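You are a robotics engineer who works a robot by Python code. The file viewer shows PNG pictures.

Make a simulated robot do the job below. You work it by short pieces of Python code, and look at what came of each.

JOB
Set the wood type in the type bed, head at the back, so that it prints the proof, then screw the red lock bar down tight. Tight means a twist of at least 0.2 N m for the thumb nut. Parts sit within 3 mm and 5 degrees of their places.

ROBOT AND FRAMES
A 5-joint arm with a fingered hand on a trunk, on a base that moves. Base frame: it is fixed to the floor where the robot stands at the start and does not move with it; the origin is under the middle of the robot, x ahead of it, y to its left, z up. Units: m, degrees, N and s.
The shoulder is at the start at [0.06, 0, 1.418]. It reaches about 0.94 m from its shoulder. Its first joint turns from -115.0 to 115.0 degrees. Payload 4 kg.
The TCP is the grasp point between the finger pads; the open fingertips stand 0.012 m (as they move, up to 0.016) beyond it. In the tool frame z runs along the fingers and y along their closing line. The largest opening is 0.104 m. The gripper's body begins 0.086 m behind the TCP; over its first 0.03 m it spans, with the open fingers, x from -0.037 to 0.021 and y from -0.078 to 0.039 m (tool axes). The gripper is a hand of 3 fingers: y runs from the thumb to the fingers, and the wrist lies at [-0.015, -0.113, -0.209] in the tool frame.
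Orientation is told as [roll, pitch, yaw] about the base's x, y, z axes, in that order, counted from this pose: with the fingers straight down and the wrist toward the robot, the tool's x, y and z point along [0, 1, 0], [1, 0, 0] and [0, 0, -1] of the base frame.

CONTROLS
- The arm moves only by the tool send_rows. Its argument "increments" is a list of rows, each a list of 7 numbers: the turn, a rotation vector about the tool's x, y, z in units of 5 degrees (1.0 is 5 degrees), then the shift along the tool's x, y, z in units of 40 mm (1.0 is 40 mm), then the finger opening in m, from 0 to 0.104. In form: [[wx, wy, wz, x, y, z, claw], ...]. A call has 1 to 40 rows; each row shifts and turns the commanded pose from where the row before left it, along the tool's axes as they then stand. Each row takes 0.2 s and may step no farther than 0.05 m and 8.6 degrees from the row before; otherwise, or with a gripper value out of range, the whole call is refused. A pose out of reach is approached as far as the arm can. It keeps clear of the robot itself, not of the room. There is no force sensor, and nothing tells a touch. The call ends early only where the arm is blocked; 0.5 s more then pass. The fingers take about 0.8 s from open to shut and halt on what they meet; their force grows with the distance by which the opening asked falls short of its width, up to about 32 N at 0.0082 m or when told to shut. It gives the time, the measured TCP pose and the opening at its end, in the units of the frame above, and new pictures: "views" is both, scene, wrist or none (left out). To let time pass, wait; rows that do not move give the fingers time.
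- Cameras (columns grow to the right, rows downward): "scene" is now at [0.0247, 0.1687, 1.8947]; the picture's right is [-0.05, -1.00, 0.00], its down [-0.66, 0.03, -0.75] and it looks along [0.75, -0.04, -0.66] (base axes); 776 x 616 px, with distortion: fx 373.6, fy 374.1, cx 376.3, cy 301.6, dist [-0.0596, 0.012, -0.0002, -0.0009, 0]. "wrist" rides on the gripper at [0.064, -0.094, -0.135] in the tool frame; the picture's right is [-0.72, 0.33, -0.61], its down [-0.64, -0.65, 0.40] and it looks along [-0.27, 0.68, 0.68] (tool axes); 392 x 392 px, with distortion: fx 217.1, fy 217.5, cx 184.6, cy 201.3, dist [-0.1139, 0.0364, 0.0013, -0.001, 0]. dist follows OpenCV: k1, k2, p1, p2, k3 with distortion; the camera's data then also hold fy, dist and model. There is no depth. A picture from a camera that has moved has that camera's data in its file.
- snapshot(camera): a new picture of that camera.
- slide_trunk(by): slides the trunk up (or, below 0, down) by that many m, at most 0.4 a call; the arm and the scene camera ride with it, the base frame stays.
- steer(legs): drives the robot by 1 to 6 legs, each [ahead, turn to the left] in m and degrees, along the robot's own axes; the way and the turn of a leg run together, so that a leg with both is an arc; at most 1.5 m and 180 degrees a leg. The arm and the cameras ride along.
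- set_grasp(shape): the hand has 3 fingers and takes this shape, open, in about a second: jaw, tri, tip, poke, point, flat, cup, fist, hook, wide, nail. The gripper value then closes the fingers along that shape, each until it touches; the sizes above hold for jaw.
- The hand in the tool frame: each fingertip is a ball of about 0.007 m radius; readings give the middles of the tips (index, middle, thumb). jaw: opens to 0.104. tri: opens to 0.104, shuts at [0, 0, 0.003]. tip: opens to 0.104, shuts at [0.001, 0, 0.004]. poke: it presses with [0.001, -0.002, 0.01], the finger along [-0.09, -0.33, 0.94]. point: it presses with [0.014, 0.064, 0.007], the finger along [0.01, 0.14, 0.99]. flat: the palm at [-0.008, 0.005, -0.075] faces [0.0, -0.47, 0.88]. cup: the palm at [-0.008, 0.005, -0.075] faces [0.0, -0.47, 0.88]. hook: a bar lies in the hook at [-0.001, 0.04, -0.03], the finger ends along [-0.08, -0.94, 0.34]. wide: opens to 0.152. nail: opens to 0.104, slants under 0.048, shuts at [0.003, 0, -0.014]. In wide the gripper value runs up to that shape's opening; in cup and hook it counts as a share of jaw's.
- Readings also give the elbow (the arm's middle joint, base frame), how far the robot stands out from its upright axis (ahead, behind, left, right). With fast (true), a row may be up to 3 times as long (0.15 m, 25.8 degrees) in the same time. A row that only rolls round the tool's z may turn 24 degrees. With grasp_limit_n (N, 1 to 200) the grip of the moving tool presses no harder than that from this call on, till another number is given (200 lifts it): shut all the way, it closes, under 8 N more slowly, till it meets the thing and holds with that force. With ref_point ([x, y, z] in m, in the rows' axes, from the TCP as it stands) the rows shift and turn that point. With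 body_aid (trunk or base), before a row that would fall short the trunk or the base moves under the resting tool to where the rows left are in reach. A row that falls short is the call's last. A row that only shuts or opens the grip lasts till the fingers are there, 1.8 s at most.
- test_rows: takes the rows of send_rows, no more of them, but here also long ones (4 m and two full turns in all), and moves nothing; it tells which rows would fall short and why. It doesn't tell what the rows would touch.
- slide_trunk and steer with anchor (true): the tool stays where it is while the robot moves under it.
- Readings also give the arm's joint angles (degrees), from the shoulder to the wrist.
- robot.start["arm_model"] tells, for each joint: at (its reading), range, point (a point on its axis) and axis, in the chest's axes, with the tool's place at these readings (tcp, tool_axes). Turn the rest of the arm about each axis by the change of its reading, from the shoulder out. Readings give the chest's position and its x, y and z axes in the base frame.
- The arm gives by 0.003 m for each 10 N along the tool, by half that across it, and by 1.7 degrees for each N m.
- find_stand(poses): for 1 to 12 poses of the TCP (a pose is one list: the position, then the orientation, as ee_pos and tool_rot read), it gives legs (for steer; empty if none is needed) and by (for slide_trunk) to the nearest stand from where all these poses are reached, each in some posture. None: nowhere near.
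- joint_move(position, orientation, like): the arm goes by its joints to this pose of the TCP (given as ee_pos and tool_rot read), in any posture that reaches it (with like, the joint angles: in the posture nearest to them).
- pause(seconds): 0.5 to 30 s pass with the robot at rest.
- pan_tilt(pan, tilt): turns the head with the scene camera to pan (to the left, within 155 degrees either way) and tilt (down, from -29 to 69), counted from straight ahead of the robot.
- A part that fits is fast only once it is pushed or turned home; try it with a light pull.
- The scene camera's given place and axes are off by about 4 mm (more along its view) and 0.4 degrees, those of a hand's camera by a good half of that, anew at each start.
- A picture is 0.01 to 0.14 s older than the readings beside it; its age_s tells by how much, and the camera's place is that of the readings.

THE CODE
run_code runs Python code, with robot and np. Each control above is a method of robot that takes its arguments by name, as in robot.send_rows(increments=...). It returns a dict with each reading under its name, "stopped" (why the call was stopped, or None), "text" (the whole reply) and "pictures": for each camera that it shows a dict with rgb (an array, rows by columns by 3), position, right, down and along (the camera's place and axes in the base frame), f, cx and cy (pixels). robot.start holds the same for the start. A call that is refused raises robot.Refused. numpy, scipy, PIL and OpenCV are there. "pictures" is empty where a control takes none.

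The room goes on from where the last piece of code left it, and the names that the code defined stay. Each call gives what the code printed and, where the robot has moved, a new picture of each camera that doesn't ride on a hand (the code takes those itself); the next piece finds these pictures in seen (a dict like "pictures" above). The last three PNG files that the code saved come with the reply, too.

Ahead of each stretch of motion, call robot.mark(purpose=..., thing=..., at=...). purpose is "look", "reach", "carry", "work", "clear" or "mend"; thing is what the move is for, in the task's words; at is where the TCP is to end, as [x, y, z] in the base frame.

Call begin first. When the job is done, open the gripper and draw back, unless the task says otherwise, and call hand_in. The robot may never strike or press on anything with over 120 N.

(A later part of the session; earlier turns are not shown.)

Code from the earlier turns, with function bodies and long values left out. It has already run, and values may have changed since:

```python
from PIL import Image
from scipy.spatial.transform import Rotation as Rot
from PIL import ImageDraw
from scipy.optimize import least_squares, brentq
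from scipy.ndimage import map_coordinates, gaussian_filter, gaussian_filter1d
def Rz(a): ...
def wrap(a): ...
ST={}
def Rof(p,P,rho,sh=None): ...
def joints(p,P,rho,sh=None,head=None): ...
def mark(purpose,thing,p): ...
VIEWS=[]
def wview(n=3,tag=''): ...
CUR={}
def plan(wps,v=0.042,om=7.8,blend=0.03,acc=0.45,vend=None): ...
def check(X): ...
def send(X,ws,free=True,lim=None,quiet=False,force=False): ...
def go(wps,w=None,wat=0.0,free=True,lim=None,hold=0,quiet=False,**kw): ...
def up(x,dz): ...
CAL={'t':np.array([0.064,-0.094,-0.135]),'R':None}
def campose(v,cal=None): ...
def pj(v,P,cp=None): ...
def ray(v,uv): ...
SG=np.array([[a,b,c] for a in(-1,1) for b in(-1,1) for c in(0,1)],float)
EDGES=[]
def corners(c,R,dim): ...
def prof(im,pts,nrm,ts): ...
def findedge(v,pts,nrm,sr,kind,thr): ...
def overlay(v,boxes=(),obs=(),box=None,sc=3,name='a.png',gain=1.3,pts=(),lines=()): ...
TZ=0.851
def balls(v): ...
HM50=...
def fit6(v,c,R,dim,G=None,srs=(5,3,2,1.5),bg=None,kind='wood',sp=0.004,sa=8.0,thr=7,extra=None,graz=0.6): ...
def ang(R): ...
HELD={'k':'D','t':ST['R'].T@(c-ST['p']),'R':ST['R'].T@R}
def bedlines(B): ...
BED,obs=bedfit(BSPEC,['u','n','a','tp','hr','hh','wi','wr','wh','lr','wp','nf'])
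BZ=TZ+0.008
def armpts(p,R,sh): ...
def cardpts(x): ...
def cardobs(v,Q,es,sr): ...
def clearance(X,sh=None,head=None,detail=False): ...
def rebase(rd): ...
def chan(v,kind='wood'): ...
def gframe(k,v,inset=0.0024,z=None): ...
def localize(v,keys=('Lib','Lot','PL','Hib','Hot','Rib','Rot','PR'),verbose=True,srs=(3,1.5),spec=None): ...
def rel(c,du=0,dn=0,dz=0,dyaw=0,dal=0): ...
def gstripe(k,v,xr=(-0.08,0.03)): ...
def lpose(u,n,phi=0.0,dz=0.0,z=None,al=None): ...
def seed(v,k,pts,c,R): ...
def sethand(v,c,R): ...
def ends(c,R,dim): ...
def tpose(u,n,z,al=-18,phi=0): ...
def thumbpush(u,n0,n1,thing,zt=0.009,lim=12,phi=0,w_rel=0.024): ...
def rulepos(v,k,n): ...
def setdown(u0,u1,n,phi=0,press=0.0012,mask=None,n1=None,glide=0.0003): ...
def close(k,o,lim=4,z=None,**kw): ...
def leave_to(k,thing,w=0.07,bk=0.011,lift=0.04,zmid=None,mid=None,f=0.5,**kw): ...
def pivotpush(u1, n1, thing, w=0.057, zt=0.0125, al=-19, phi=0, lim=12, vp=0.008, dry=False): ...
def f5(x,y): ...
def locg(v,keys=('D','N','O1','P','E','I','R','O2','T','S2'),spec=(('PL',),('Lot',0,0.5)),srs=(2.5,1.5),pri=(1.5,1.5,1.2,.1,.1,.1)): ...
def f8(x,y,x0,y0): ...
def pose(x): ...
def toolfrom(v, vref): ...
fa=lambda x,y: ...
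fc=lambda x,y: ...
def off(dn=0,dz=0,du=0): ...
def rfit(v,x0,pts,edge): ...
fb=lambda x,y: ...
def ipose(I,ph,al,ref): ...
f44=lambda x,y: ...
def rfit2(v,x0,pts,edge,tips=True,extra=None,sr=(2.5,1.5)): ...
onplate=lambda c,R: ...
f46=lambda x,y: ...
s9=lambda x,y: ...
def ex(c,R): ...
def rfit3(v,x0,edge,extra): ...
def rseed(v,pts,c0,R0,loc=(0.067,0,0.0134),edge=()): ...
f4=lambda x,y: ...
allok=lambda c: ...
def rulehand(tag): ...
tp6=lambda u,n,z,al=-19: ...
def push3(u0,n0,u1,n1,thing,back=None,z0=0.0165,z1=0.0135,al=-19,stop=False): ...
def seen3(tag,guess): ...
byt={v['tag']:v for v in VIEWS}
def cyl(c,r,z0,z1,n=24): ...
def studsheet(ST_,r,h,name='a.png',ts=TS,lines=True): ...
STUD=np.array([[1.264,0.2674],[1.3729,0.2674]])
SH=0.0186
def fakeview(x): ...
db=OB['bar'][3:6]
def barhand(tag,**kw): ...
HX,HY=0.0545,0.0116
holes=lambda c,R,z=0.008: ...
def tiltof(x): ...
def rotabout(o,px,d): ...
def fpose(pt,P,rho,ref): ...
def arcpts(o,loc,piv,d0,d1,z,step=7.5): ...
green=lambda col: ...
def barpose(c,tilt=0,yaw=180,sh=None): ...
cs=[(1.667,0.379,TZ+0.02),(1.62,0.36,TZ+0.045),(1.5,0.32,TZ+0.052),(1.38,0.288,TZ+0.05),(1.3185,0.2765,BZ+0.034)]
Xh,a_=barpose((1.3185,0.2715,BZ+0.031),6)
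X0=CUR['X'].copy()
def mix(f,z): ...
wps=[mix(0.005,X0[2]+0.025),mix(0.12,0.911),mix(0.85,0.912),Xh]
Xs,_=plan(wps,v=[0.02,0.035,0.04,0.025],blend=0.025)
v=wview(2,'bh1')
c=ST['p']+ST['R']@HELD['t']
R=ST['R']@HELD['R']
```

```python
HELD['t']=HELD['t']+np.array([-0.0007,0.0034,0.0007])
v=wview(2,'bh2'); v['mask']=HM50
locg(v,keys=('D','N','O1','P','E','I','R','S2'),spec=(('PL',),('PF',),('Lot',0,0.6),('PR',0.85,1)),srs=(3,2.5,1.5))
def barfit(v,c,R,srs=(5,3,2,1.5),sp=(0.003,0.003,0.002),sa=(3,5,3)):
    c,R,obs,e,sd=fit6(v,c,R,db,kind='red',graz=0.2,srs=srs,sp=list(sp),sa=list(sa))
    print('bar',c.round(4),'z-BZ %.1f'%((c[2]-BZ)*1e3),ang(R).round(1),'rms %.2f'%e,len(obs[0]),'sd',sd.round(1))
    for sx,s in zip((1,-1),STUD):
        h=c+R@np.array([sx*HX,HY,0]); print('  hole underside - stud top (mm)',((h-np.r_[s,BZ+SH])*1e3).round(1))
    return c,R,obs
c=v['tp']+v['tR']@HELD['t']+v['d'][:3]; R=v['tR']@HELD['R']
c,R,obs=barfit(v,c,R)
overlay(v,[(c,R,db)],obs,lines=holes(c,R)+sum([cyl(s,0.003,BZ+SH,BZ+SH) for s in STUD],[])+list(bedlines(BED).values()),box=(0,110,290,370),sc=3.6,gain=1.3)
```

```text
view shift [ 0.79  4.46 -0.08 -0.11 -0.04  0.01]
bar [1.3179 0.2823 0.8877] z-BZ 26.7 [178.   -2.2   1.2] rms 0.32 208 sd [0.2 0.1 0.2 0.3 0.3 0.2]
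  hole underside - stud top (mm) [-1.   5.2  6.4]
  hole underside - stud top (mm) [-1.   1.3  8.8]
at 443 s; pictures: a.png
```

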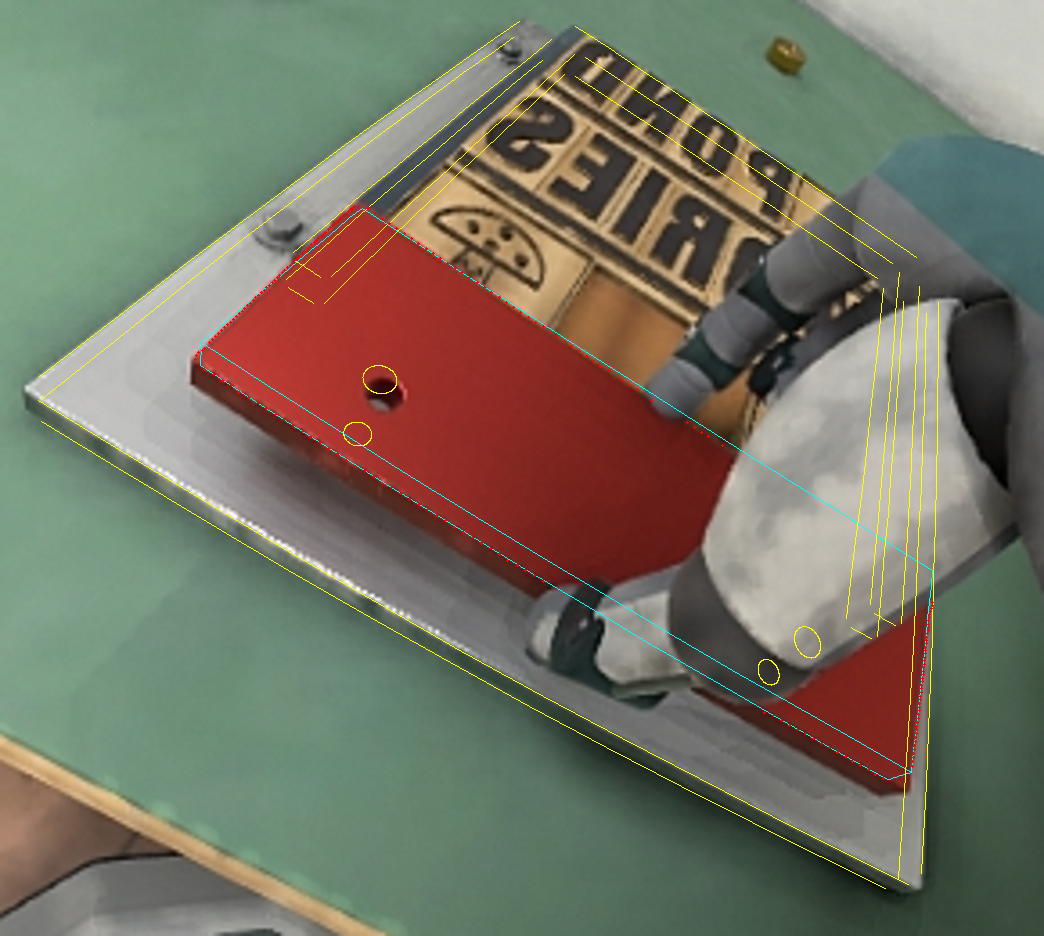

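```python
print([(i,j) for i,j,_,_ in EDGES], SG)
overlay(v,box=(40,155,170,280),sc=8,gain=1.5)
```

```text
[(0, 1), (0, 2), (0, 4), (1, 3), (1, 5), (2, 3), (2, 6), (3, 7), (4, 5), (4, 6), (5, 7), (6, 7)] [[-1. -1.  0.]
 [-1. -1.  1.]
 [-1.  1.  0.]
 [-1.  1.  1.]
 [ 1. -1.  0.]
 [ 1. -1.  1.]
 [ 1.  1.  0.]
 [ 1.  1.  1.]]
at 443 s; pictures: a.png
```

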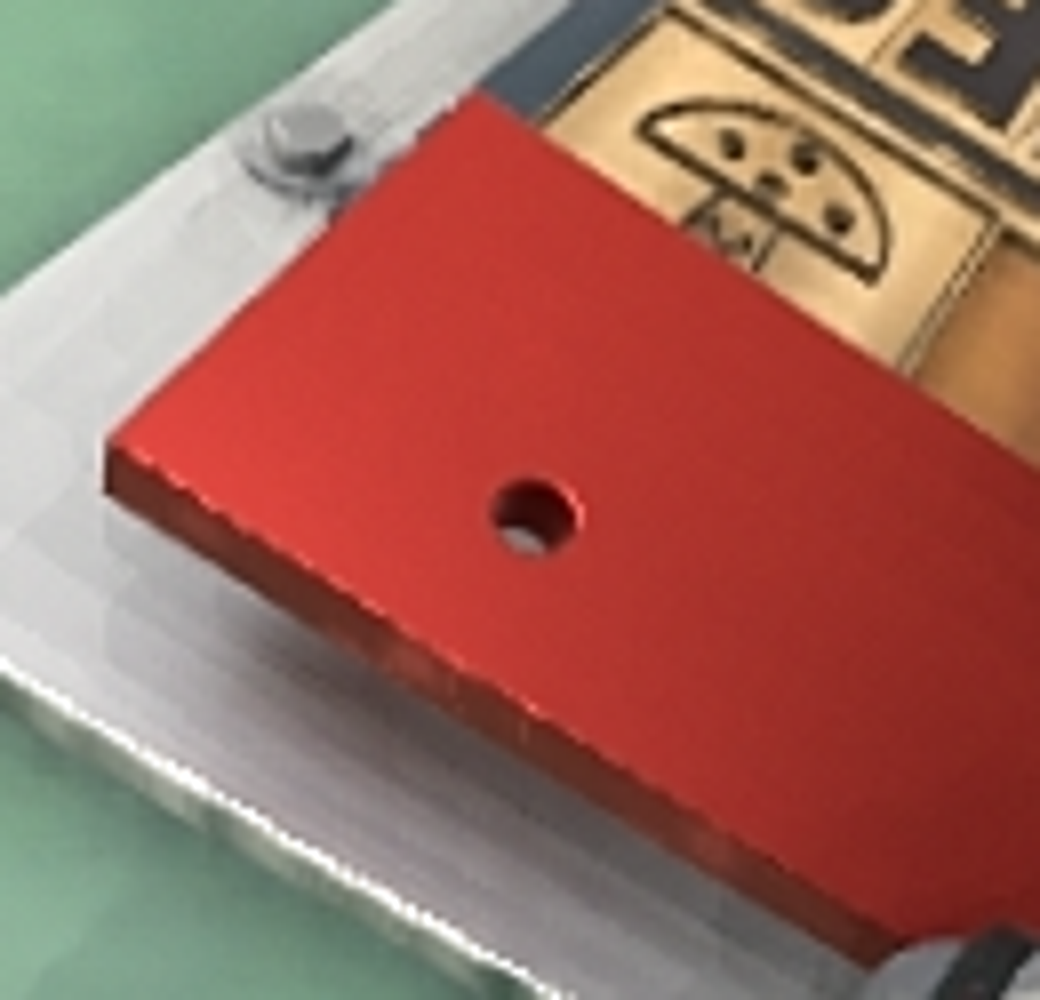

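```python
chan0=globals().get('chan0',chan)
def chan(v,kind):
    if kind=='ng': return -v['rgbf'][...,1]
    return chan0(v,kind)
def barfit(v,c,R,srs=(4,3,2,1.5),sp=(0.003,0.003,0.002),sa=(3,5,3),thr=6):
    c,R,obs,e,sd=fit6(v,c,R,db,kind='ng',graz=0.2,srs=srs,sp=list(sp),sa=list(sa),thr=thr)
    print('bar',c.round(4),'z-BZ %.1f'%((c[2]-BZ)*1e3),ang(R).round(1),'rms %.2f'%e,len(obs[0]),'sd',sd.round(1))
    for sx,s in zip((1,-1),STUD):
        h=c+R@np.array([sx*HX,HY,0]); print('  hole underside - stud top (mm)',((h-np.r_[s,BZ+SH])*1e3).round(1))
    cp=campose(v); Rt=cp[1]@CAL['R'].T; pt=cp[0]-Rt@CAL['t']
    print('  tips local',[((R.T@(pt+Rt@v['tips'][i]-c))*1e3).round(1) for i in (0,2)],'index',(pt+Rt@v['tips'][0]-[0,0,BZ]).round(4))
    HELD['t']=Rt.T@(c-pt); HELD['R']=Rt.T@R
    return c,R,obs
c=v['tp']+v['tR']@HELD['t']+v['d'][:3]; R=v['tR']@HELD['R']
c,R,obs=barfit(v,c,R)
print(pj(v,c+R@np.array([HX,HY,0.008])),(40+535/8-.5,155+517/8-.5))
overlay(v,[(c,R,db)],obs,lines=holes(c,R)+holes(c,R,0)+sum([cyl(s,0.003,BZ+SH,BZ+SH) for s in STUD],[]),box=(0,110,290,370),sc=3.6,gain=1.3)
```

```text
bar [1.3203 0.2773 0.8897] z-BZ 28.7 [-180.    -4.8   -2.8] rms 0.15 232 sd [0.1 0.1 0.2 0.2 0.2 0.1]
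  hole underside - stud top (mm) [ 1.9 -1.9 11.8]
  hole underside - stud top (mm) [ 1.9 -1.4  6.4]
  tips local [array([ -0.5, -32.3,   4.8]), array([ 1. , 30.9,  4.7])] index [1.3211 0.3091 0.0361]
[[105.3875 220.0836]] (106.375, 219.125)
at 443 s; pictures: a.png
```

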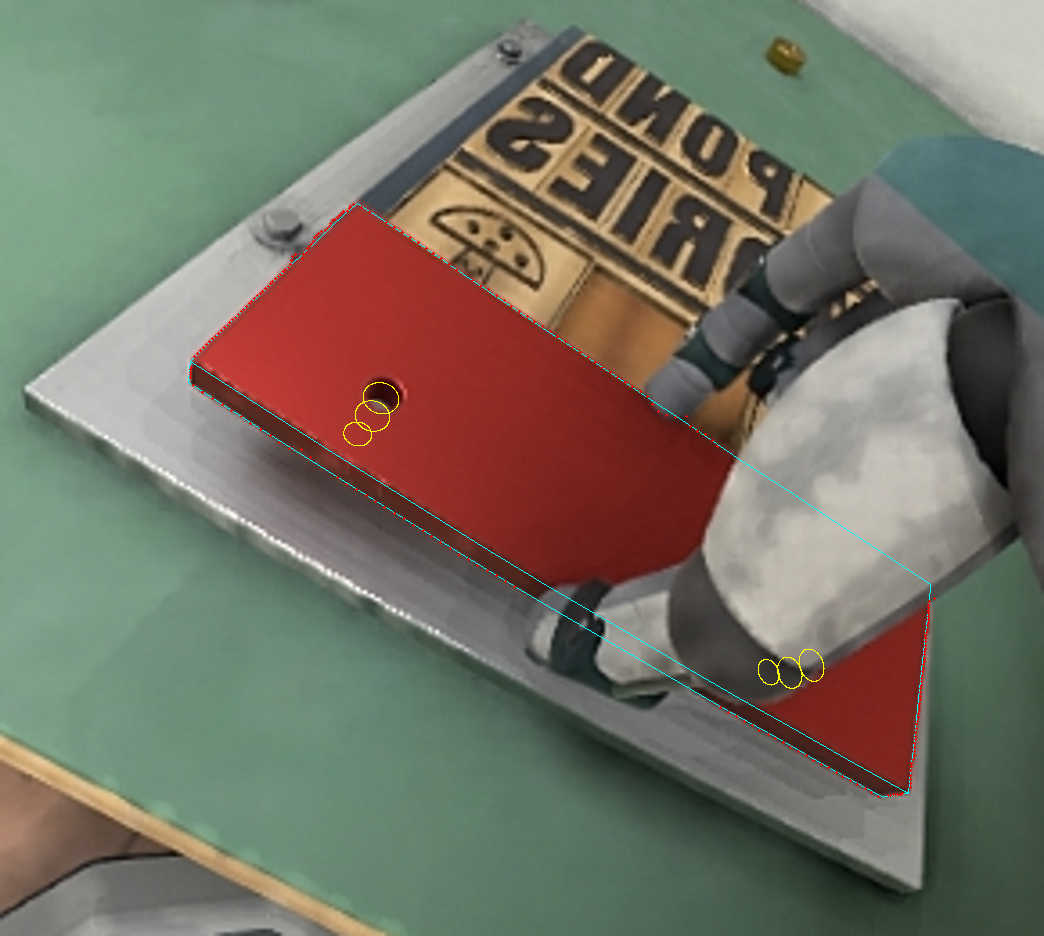

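```python
def holefit(v,c,R,sx=1):
    # rim of the hole in the top face, by the red channel
    x=np.array([sx*HX,HY,0.004]); t=np.linspace(0,2*np.pi,40,endpoint=False)
    for sr in (2,1.5,1.2):
        P=c+np.c_[x[0]+x[2]*np.cos(t),x[1]+x[2]*np.sin(t),np.full(40,0.008)]@R.T; uv=pj(v,P); nr=uv-uv.mean(0); nr/=np.linalg.norm(nr,axis=1,keepdims=True)
        ts=np.arange(-sr,sr+.01,0.25); ch=v['rgbf'][...,0]-v['rgbf'][...,1]; g=gaussian_filter1d(prof(ch,uv,nr,ts),1.5,axis=1,order=1,mode='nearest'); q=uv+ts[g.argmax(1)][:,None]*nr
        cp,d=ray(v,q); n_=R[:,2]; W=cp+d*(((c+0.008*n_-cp)@n_)/(d@n_))[:,None]; L=(W-c)@R
        x=least_squares(lambda x:np.hypot(L[:,0]-x[0],L[:,1]-x[1])-x[2],x,loss='soft_l1',f_scale=0.0003).x
    return x
for vv,cc,RR_ in ((v,c,R),):
    print((holefit(vv,cc,RR_)*1e3).round(1))
v_=byt.get('bg2') or [x for x in VIEWS if x.get('tag')=='bg2'][-1]
c_,R_,_,_,_=fit6(v_,np.array([1.6673,0.3792,0.8534]),Rz(122.8),db,kind='red',graz=0.2,srs=(2,1.5),bg=green); print((holefit(v_,c_,R_)*1e3).round(1))
```

```text
[54.4 10.7  3.5]
[54.4 10.8  3.5]
at 443 s; pictures: none, as the robot has not moved
```

```python
HY=0.01075
SM=np.mean(STUD,0)
def barmove(c,R,h_t,tilt,yaw=180):
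    """commanded pose that takes the middle between the holes (underside, localized) to h_t"""
    cc=CUR['p']+CUR['R']@HELD['t']; Rc_=CUR['R']@HELD['R']; a0=ang(R); ac=ang(Rc_)
    Rt=Rz(yaw)@Rot.from_euler('x',-tilt,degrees=True).as_matrix(); ct=np.array(h_t)-Rt@np.array([0,HY,0])
    return barpose(ct+(cc-c),tilt-(ac[1]-a0[1]),yaw+wrap(ac[0]-a0[0]))
X1,a_=barmove(c,R,(SM[0],SM[1],BZ+SH+0.0048),7.0); print(X1,a_,X1-CUR['X'])
mark('carry','red lock bar',X1)
rd=go([X1],v=0.004,om=1.5,free=False)
def barlook(tag,c=None,R=None,**kw):
    v=wview(2,tag); v['mask']=HM50
    locg(v,keys=('D','N','O1','P','E','I','R','S2'),spec=(('PL',),('PF',),('Lot',0,0.6),('PR',0.85,1)),srs=(3,2.5,1.5),pri=(2,4,1.2,.1,.1,.1))
    if c is None:
        cp=campose(v); Rt=cp[1]@CAL['R'].T; pt=cp[0]-Rt@CAL['t']; c=pt+Rt@HELD['t']; R=Rt@HELD['R']
    c,R,obs=barfit(v,c,R,**kw)
    overlay(v,[(c,R,db)],obs,lines=holes(c,R)+sum([cyl(s,0.003,BZ+SH,BZ+SH) for s in STUD],[]),box=(0,110,290,370),sc=3.6,gain=1.3)
    x,y=pj(v,np.r_[STUD[0],BZ+SH])[0]; overlay(v,box=(x-25,y-25,x+25,y+25),sc=10,gain=1.6,name='b.png',pts=[np.r_[STUD[0],BZ+SH]])
    return v,c,R
v,c,R=barlook('bh3')
```

```text
[  1.3184   0.2773   0.896  -10.2269  18.4121] [179.8805  -7.1117  -3.7236] [-0.0018  0.0004 -0.0038 -2.3166  0.4158]
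t 444.7 rows 4 err mm [-0.3  0.5  0.3] deg [ 0.1  0.2 -0.1] w 0.0465  
view shift [ 1.05  4.94  0.02 -0.09 -0.05  0.03]
bar [1.3177 0.2793 0.8868] z-BZ 25.7 [-178.7   -7.8   -3.4] rms 0.13 229 sd [0.2 0.1 0.2 0.3 0.2 0.1]
  hole underside - stud top (mm) [-0.5 -0.4  8.8]
  hole underside - stud top (mm) [-0.6  2.9  2.5]
  tips local [array([ -0.2, -31.1,   5.7]), array([ 0.2, 31.1,  4.8])] index [1.3175 0.3094 0.0356]
at 445 s; pictures: scene, a.png, b.png
```

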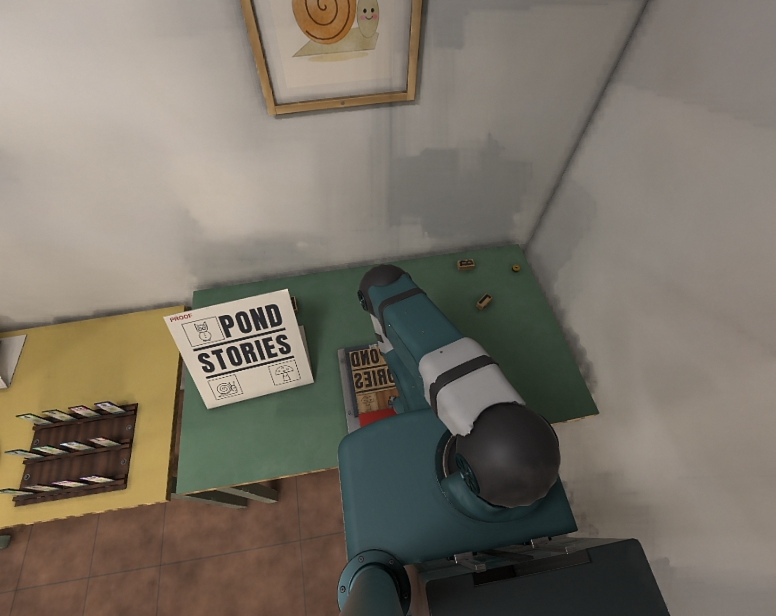

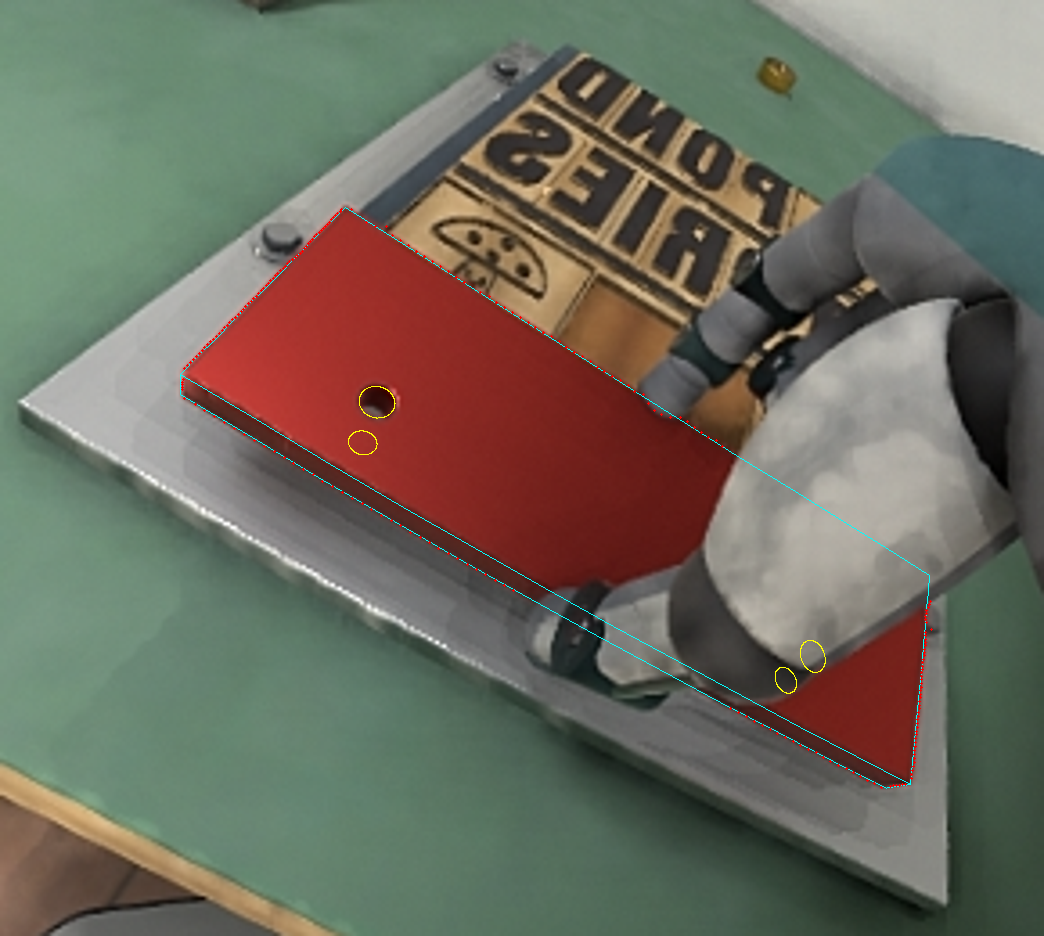

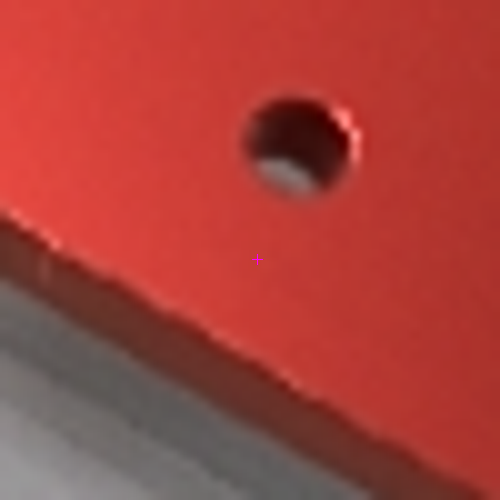

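```python
print(ST['tips'][[0,2]])
def barmove(c,R,h_t,tilt=None,yaw=180):
    """commanded pose that takes the middle between the holes (underside, localized) to h_t; yaw is that of the holes' line"""
    hl=np.array([0,HY,0]); cc=CUR['p']+CUR['R']@(HELD['t']+HELD['R']@hl); Rc_=CUR['R']@HELD['R']; h=c+R@hl
    lyaw=lambda R_:np.degrees(np.arctan2(R_[1,0],R_[0,0])); tl=lambda R_:-np.degrees(np.arcsin(R_[2,1]))
    yt=lyaw(Rc_)+wrap(yaw-lyaw(R)); tt=tl(Rc_)+(0 if tilt is None else tilt-tl(R)); ht=np.array(h_t)+cc-h
    def fr(x):
        Rt=Rof(x[:3],x[3],x[4]); Rb=Rt@HELD['R']
        return np.r_[(x[:3]+Rt@(HELD['t']+HELD['R']@hl)-ht)*1e3,wrap(lyaw(Rb)-yt),tl(Rb)-tt]
    return least_squares(fr,CUR['X'],x_scale=[.001,.001,.001,1,1]).x
X1=barmove(c,R,(SM[0],SM[1],BZ+SH+0.0047)); X2=up(X1,-0.0045); print(X1-CUR['X'])
Xs=np.array([(CUR['X']+X1)/2,X1,X1,up(X1,-0.0015),up(X1,-0.003),X2])
rd=send(Xs,[0.0]*len(Xs),free=False)
print(ST['tips'][[0,2]])
v,c,R=barlook('bh4')
```

```text
[[ 0.0012  0.0266  0.0039]
 [-0.0005 -0.0356  0.0036]]
[ 0.0012 -0.0013 -0.001  -0.3287  1.8624]
t 446.5 rows 6 err mm [ 0.2  0.8 -0.6] deg [-0.   0.1  0.4] w 0.0463  
[[ 0.0001  0.0277  0.0039]
 [-0.0005 -0.0361  0.0027]]
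view shift [ 0.01  4.86  0.84 -0.13 -0.09 -0.  ]
bar [1.3187 0.278  0.8812] z-BZ 20.2 [177.8  -7.2   0.7] rms 0.18 218 sd [0.2 0.1 0.1 0.2 0.3 0.1]
  hole underside - stud top (mm) [-0.1  2.1 -0.4]
  hole underside - stud top (mm) [-0.1 -2.1  0.9]
  tips local [array([ -0.2, -32.2,   5.6]), array([-1. , 31.6,  5.4])] index [1.3201 0.3093 0.0298]
at 446 s; pictures: scene, a.png, b.png
```

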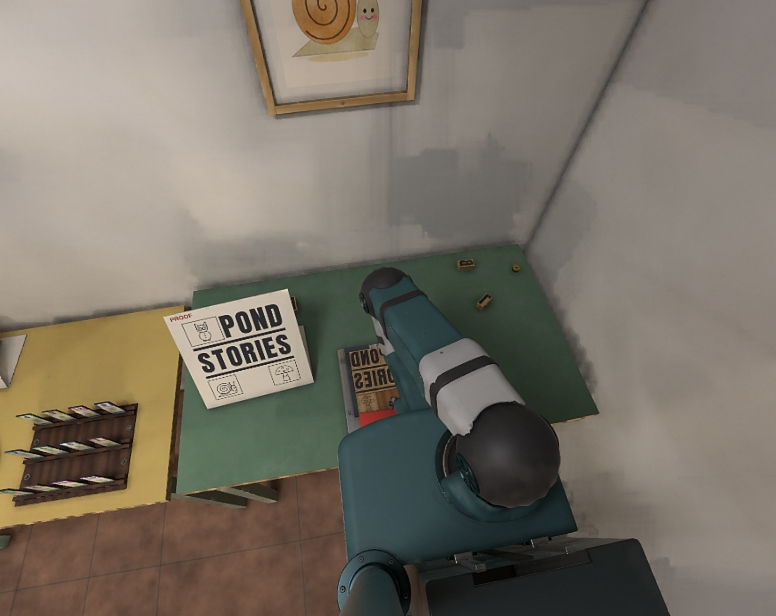

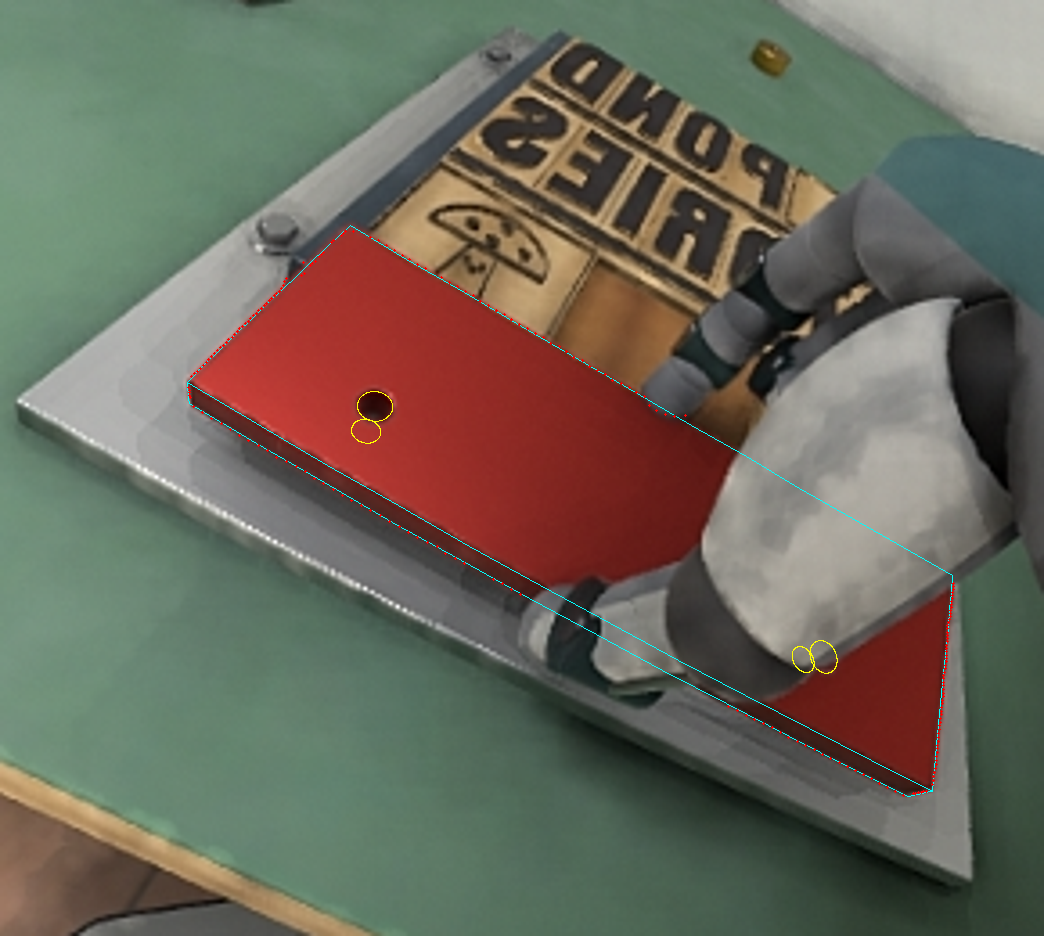

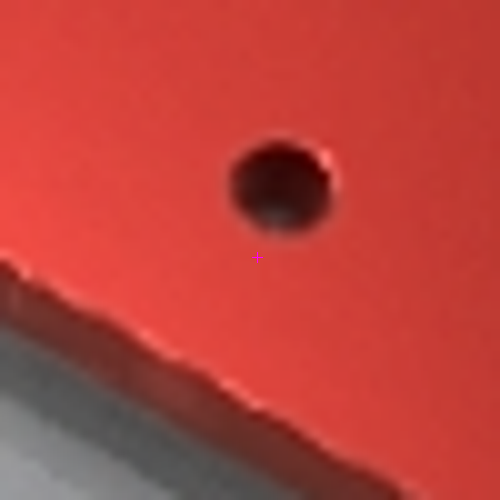

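```python
h=c+R@np.array([0,HY,0])
X1=barmove(c,R,(SM[0],SM[1],h[2]-0.0012),yaw=180.4); print(X1-CUR['X']); X0=CUR['X'].copy()
Xs=np.array([X0+(X1-X0)*f for f in (0.3,0.55,0.8,1.0)]+[up(X1,-0.001),up(X1,-0.002)])
rd=send(Xs,[0.0]*len(Xs),free=False)
print(ST['tips'][[0,2]])
v,c,R=barlook('bh5')
```

```text
[-0.0009  0.0001 -0.0012  0.5777 -2.9327]
t 448.1 rows 6 err mm [0.9 2.5 0.3] deg [ 0.1  0.3 -0.1] w 0.0463  
[[-0.0001  0.0274  0.0037]
 [ 0.0001 -0.0349  0.0025]]
view shift [-0.76  4.24 -0.53 -0.08 -0.02  0.05]
bar [1.3174 0.2799 0.8775] z-BZ 16.5 [179.9  -7.5  -0.9] rms 0.17 209 sd [0.2 0.1 0.2 0.3 0.3 0.1]
  hole underside - stud top (mm) [-1.1  1.9 -2.7]
  hole underside - stud top (mm) [-1.   1.9 -4.4]
  tips local [array([ -0.4, -31.4,   5.9]), array([-0.9, 30.9,  6.1])] index [1.318  0.3103 0.0264]
at 448 s; pictures: scene, a.png, b.png
```

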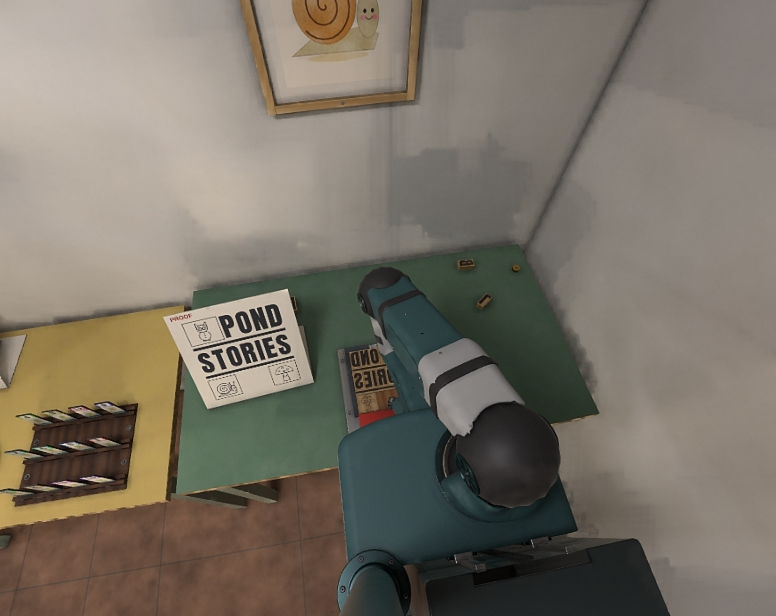

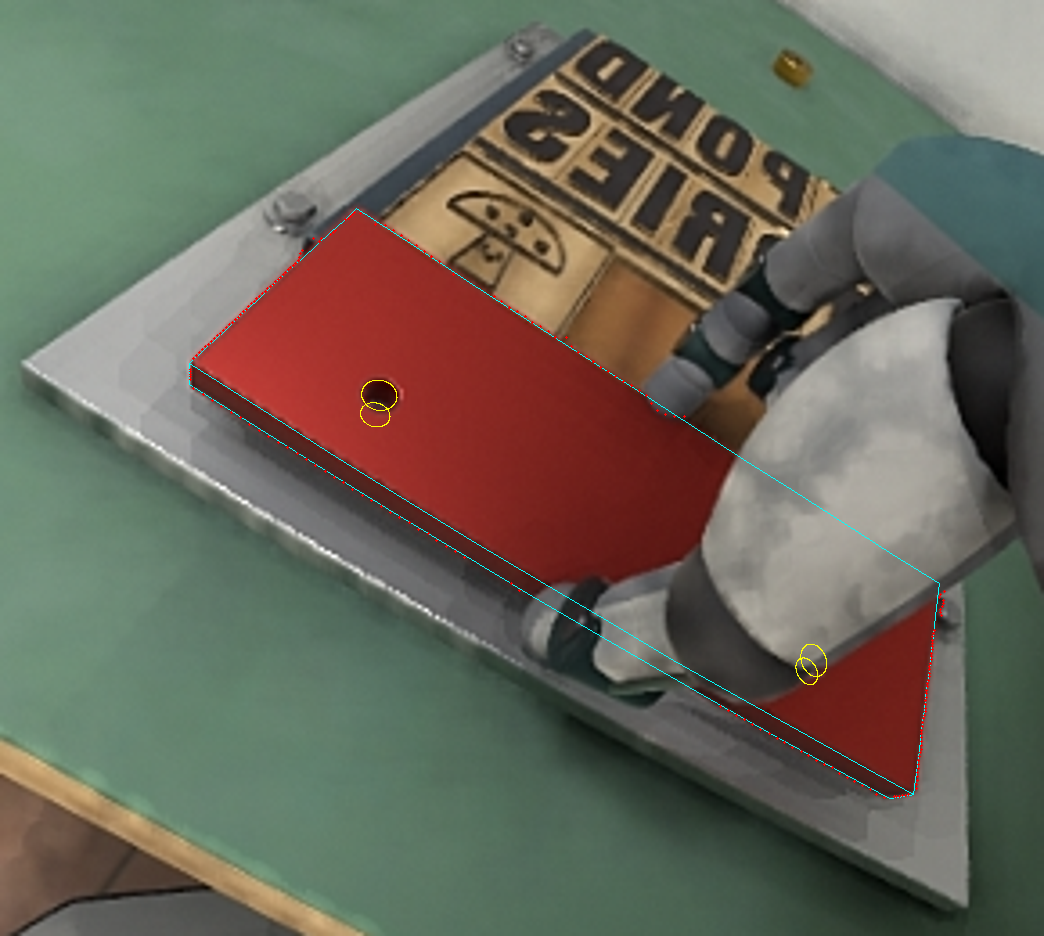

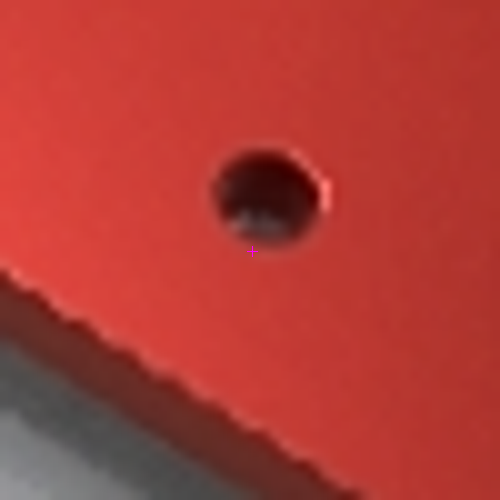

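```python
X0=CUR['X'].copy(); X1=off(0.0012,-0.0038,0.0004)
Xs=np.array([X0+(X1-X0)*f for f in (0.35,0.7,1.0)])
rd=send(Xs,[0.0]*len(Xs),free=False)
print(ST['tips'][[0,2]])
v,c,R=barlook('bh6')
```

```text
t 449.0 rows 3 err mm [-0.3  1.3  0. ] deg [ 0.2  0.2 -0. ] w 0.0466  
[[-0.0001  0.0274  0.0037]
 [ 0.0001 -0.0349  0.0025]]
view shift [ 1.06  4.8   0.25 -0.14 -0.04  0.03]
bar [1.3185 0.2804 0.8743] z-BZ 13.3 [179.7  -7.3  -1.6] rms 0.17 188 sd [0.2 0.1 0.2 0.3 0.3 0.1]
  hole underside - stud top (mm) [ 0.   2.4 -5.2]
  hole underside - stud top (mm) [ 0.1  2.2 -8.2]
  tips local [array([ -0.3, -31.3,   5.8]), array([-0.8, 31. ,  5.8])] index [1.3191 0.3107 0.023 ]
at 449 s; pictures: scene, a.png, b.png
```

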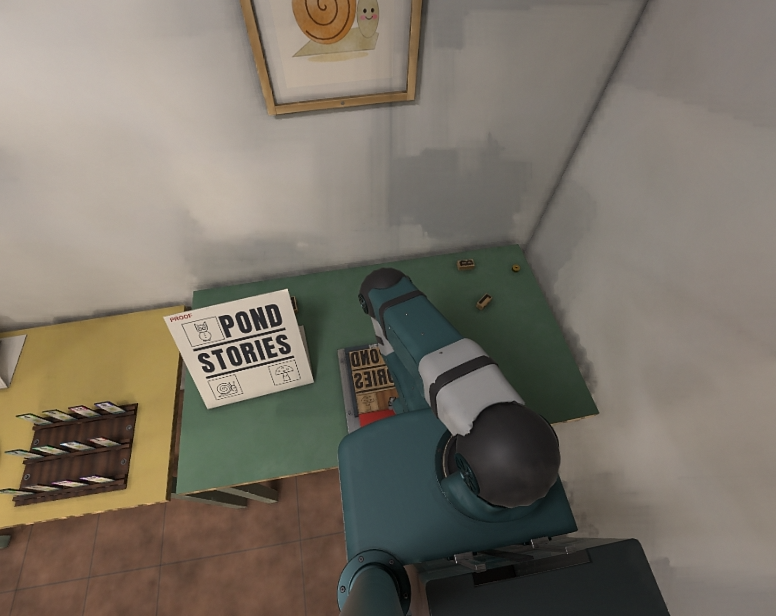

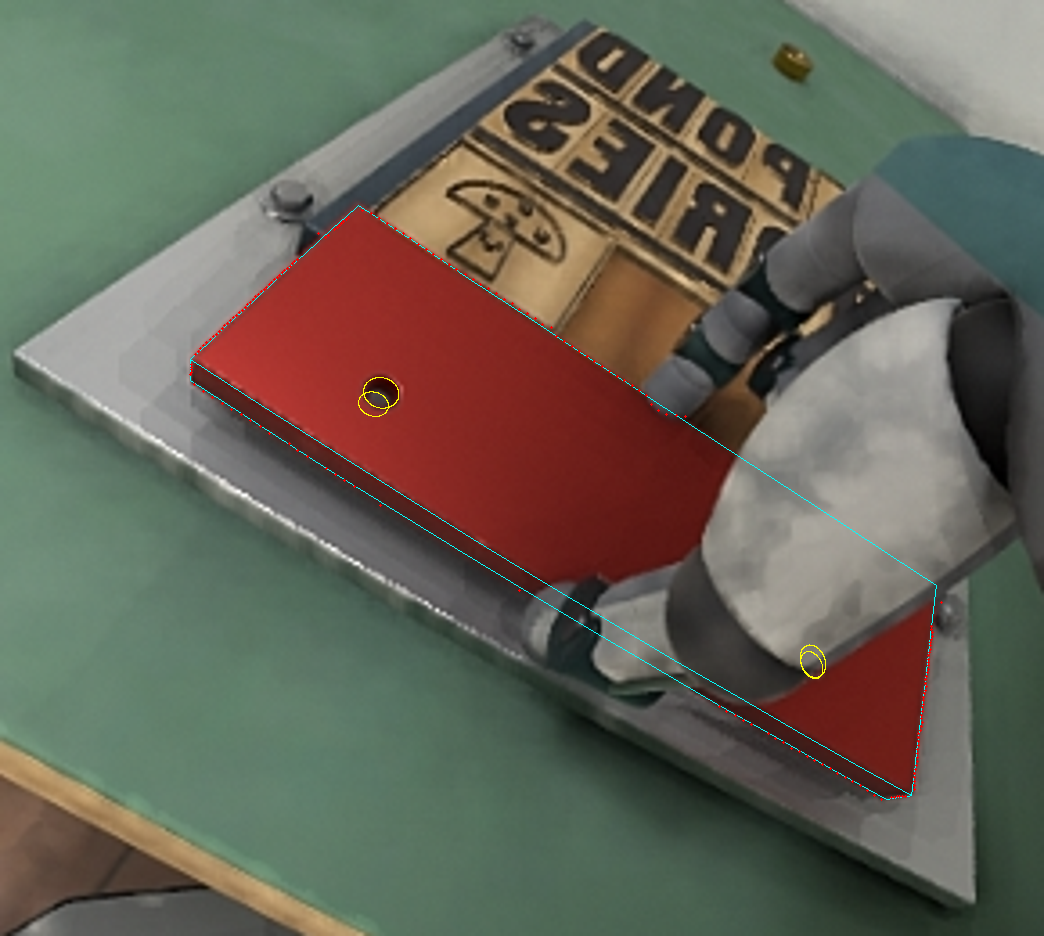

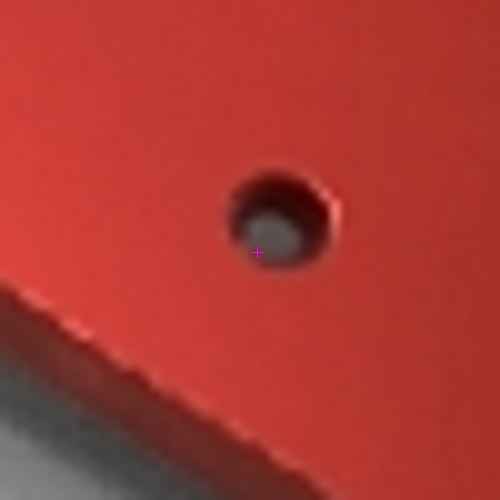

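```python
mark('clear','red lock bar',off(0,0.003))
rd=send(np.array([CUR['X'],off(0,0.001),off(0,0.003)]),[0.064]*3,free=False)
print(ST['tips'][[0,2]])
v,c,R=barlook('bh7',c=np.array([1.3185,0.2795,BZ+0.001]),R=Rz(180),sp=(0.002,0.002,0.006),srs=(6,4,2,1.5))
```

```text
t 450.8 rows 3 err mm [ 0.5  2.5 -0.1] deg [ 0.2  0.2 -0. ] w 0.0652  
[[ 0.0001  0.0388  0.0045]
 [ 0.0003 -0.0403  0.0033]]
view shift [ 0.13  3.77  0.18 -0.14 -0.05  0.06]
bar [1.3187 0.2799 0.8623] z-BZ 1.3 [-179.6   -0.    -0.4] rms 0.17 198 sd [0.2 0.1 0.2 0.3 0.3 0.2]
  hole underside - stud top (mm) [  0.3   1.3 -17. ]
  hole underside - stud top (mm) [  0.4   2.1 -17.7]
  tips local [array([  0. , -42.5,  25.5]), array([ 0.2, 36. , 15.1])] index [1.3186 0.3223 0.0268]
at 451 s; pictures: scene, a.png, b.png
```

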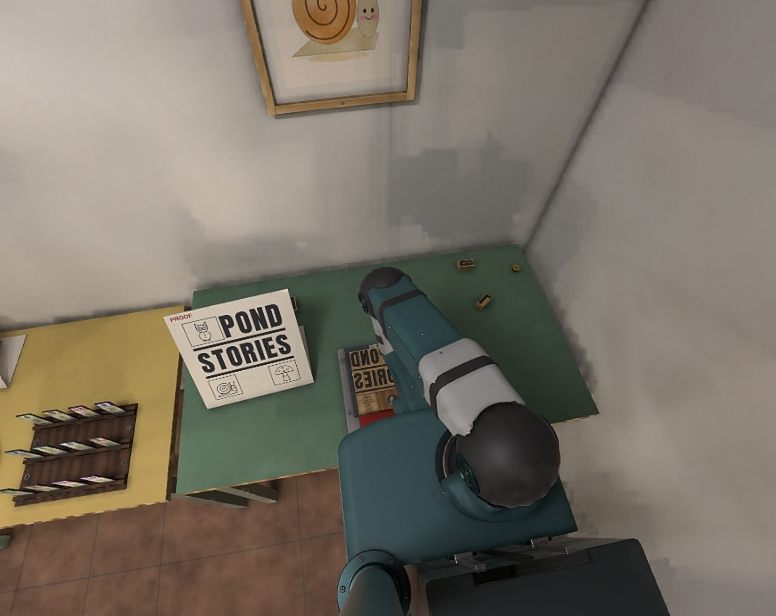

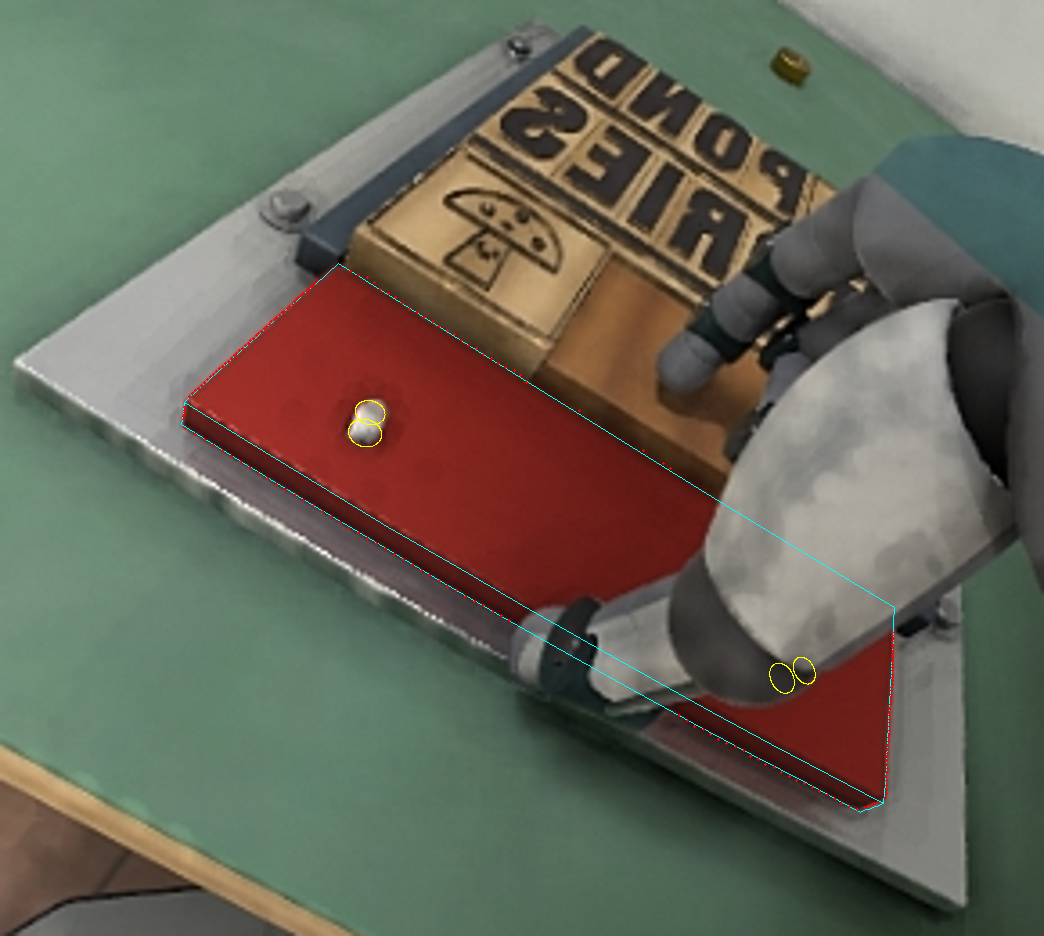

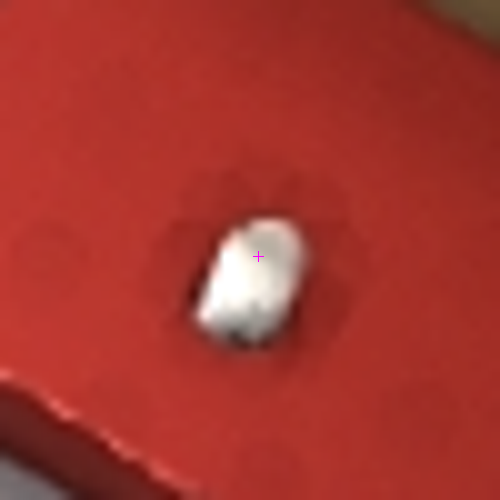

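```python
HELD.clear(); vbar=v
NUT=[np.array([1.315,0.665]),np.array([1.825,0.705])]
ims=[]
for k,nn in enumerate(NUT):
    cand=[]
    for vv in VIEWS:
        if 'tp' not in vv: continue
        cp=campose(vv); P_=np.r_[nn,TZ+0.005]; q=(P_-cp[0])@cp[1]
        if q[2]<0.05: continue
        x,y=pj(vv,P_)[0]
        if 12<x<380 and 12<y<380 and not HM50[int(y),int(x)]: cand.append((np.linalg.norm(q),vv['id'],x,y))
    cand.sort(); print(k,[(round(a,3),i,VIEWS[i]['tag']) for a,i,_,_ in cand[:10]])
    for a,i,x,y in cand[:10]:
        im=overlay(VIEWS[i],box=(x-20,y-20,x+20,y+20),sc=6,name=None,gain=1.6); ImageDraw.Draw(im).text((2,2),'%d %d (%d,%d)'%(k,i,round(x-20),round(y-20)),fill='red'); ims.append(im)
o=Image.new('RGB',(240*5,240*((len(ims)+4)//5)))
for k,im in enumerate(ims): o.paste(im,(240*(k%5),240*(k//5)))
o.save('a.png')
```

```text
0 [(np.float64(0.137), 34, 'rule1held'), (np.float64(0.159), 35, 'rule1tw'), (np.float64(0.188), 33, 'prerule1'), (np.float64(0.216), 104, 'cut3held'), (np.float64(0.218), 77, 'O2held'), (np.float64(0.22), 105, 'cut3tw'), (np.float64(0.232), 78, 'O2tw'), (np.float64(0.237), 76, 'preO2'), (np.float64(0.24), 131, 'rule2held'), (np.float64(0.247), 28, 'catout')]
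1 [(np.float64(0.239), 70, 'preT'), (np.float64(0.31), 84, 'rule2tw'), (np.float64(0.311), 83, 'rule2held'), (np.float64(0.355), 82, 'prerule2'), (np.float64(0.383), 51, 'Eheld'), (np.float64(0.398), 4, 'Dheld'), (np.float64(0.398), 3, 'atD'), (np.float64(0.414), 49, 'Etw1'), (np.float64(0.427), 2, 'preD'), (np.float64(0.445), 149, 'bardown')]
at 451 s; pictures: a.png
```

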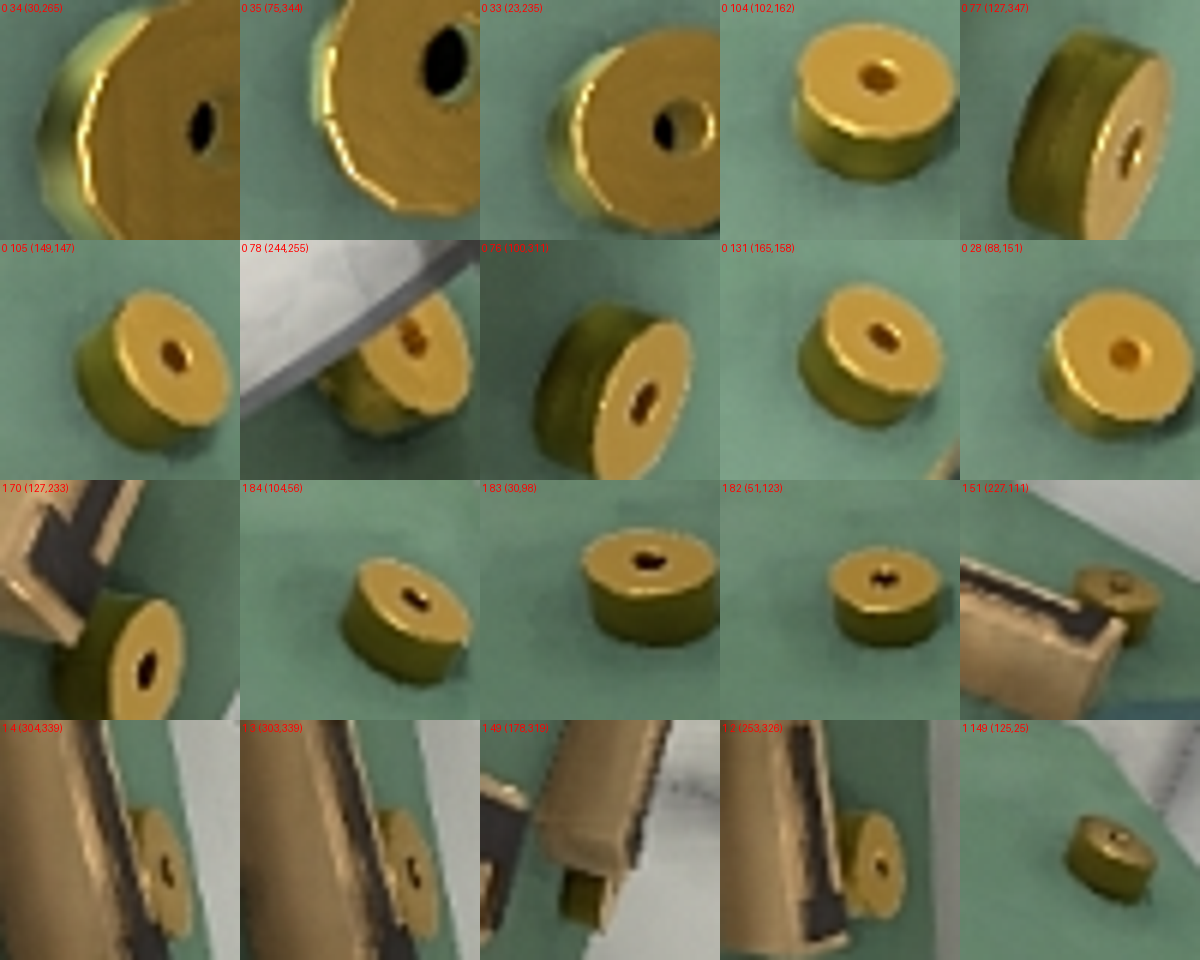

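```python
def chan(v,kind):
    f=v['rgbf']
    if kind=='ng': return -f[...,1]
    if kind=='yel': return 100*(f[...,0]+f[...,1]-2*f[...,2])/(f.sum(-1)+10)
    if kind=='yg': return f[...,1]-f[...,2]
    return chan0(v,kind)
from scipy.spatial import ConvexHull
def cylsil(v,c,R,r,h,n=72):
    """silhouette points of a cylinder (underside middle c): local unit coords, pixels, outward normals"""
    t=np.linspace(0,2*np.pi,n,endpoint=False); U=np.r_[np.c_[np.cos(t),np.sin(t),0*t],np.c_[np.cos(t),np.sin(t),0*t+1]]
    uv=pj(v,c+(U*[r,r,h])@R.T); hv=ConvexHull(uv).vertices; out=[]
    for a,b in zip(hv,np.roll(hv,-1)):
        L=np.linalg.norm(uv[b]-uv[a]); d=(uv[b]-uv[a])/max(L,1e-9); m=max(1,int(L/1.2))
        for f in (np.arange(m)+0.5)/m: out.append(np.r_[U[a]+f*(U[b]-U[a]),uv[a]+f*(uv[b]-uv[a]),d[1],-d[0]])
    return np.array(out)
def cylobs(v,c,R,r,h,sr,kind='yel',thr=4,bg=None):
    s=cylsil(v,c,R,r,h); H,W=v['rgb'].shape[:2]; s=s[(s[:,3]>3)&(s[:,3]<W-4)&(s[:,4]>3)&(s[:,4]<H-4)]
    if not len(s): return np.zeros((0,8))
    d,ok,st=findedge(v,s[:,3:5],s[:,5:7],sr,kind,thr); q=s[:,3:5]+d[:,None]*s[:,5:7]
    if bg is not None:
        o=q+2.5*s[:,5:7]; col=np.stack([map_coordinates(v['rgbf'][...,k],[o[:,1],o[:,0]],order=1,mode='nearest') for k in range(3)],1); ok&=bg(col)
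    if v.get('nmask') is not None: ok&=~(map_coordinates(v['nmask'].astype(float),[q[:,1],q[:,0]],order=0,mode='nearest')>0.5)
    return np.c_[s[:,:3],q,s[:,5:7],0*d][ok]
cylres=lambda v,ob,c,R,r,h:((pj(v,c+(ob[:,:3]*[r,r,h])@R.T)-ob[:,3:5])*ob[:,5:7]).sum(1)
I3=np.eye(3)
for k,ids in enumerate(([33,104,105,76,131,28],[84,83,82,149])):
    for i in ids:
        vv=VIEWS[i]; x=np.r_[NUT[k]+([0.002,0.004] if k==0 else [0.004,0.003]),0.013,0.0105]
        for sr in (7,5,3,1.5):
            ob=cylobs(vv,np.r_[x[:2],TZ],I3,x[2],x[3],sr,bg=green)
            x=least_squares(lambda y:np.r_[cylres(vv,ob,np.r_[y[:2],TZ],I3,y[2],y[3]),(y[2:]-[0.013,0.0105])*(3000 if sr>3 else 30)],x,x_scale=1e-3,loss='soft_l1',f_scale=0.5).x
        print(k,i,(x*1e3).round(1),len(ob),np.median(np.abs(cylres(vv,ob,np.r_[x[:2],TZ],I3,x[2],x[3]))).round(2))
x,y=pj(VIEWS[34],[1.318,0.668,TZ+0.01])[0]; overlay(VIEWS[34],box=(x-35,y-35,x+35,y+35),sc=10,gain=1.6)
```

```text
0 33 [1320.4  670.7   12.    12.4] 76 0.34
0 104 [1319.3  669.5   11.9   10.8] 83 0.16
0 105 [1319.4  668.2   11.8   11. ] 84 0.1
0 76 [1319.8  667.8   11.7   11.2] 86 0.13
0 131 [1319.8  669.4   11.8   11.1] 83 0.09
0 28 [1319.7  668.9   11.8   13. ] 75 0.18
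1 84 [1833.2  700.8   11.7   11. ] 84 0.09
1 83 [1834.5  702.5   11.6   11.6] 86 0.13
1 82 [1833.8  700.4   11.6   11.1] 82 0.1
1 149 [1828.5  696.1   11.2   11.3] 82 0.06
at 451 s; pictures: a.png
```

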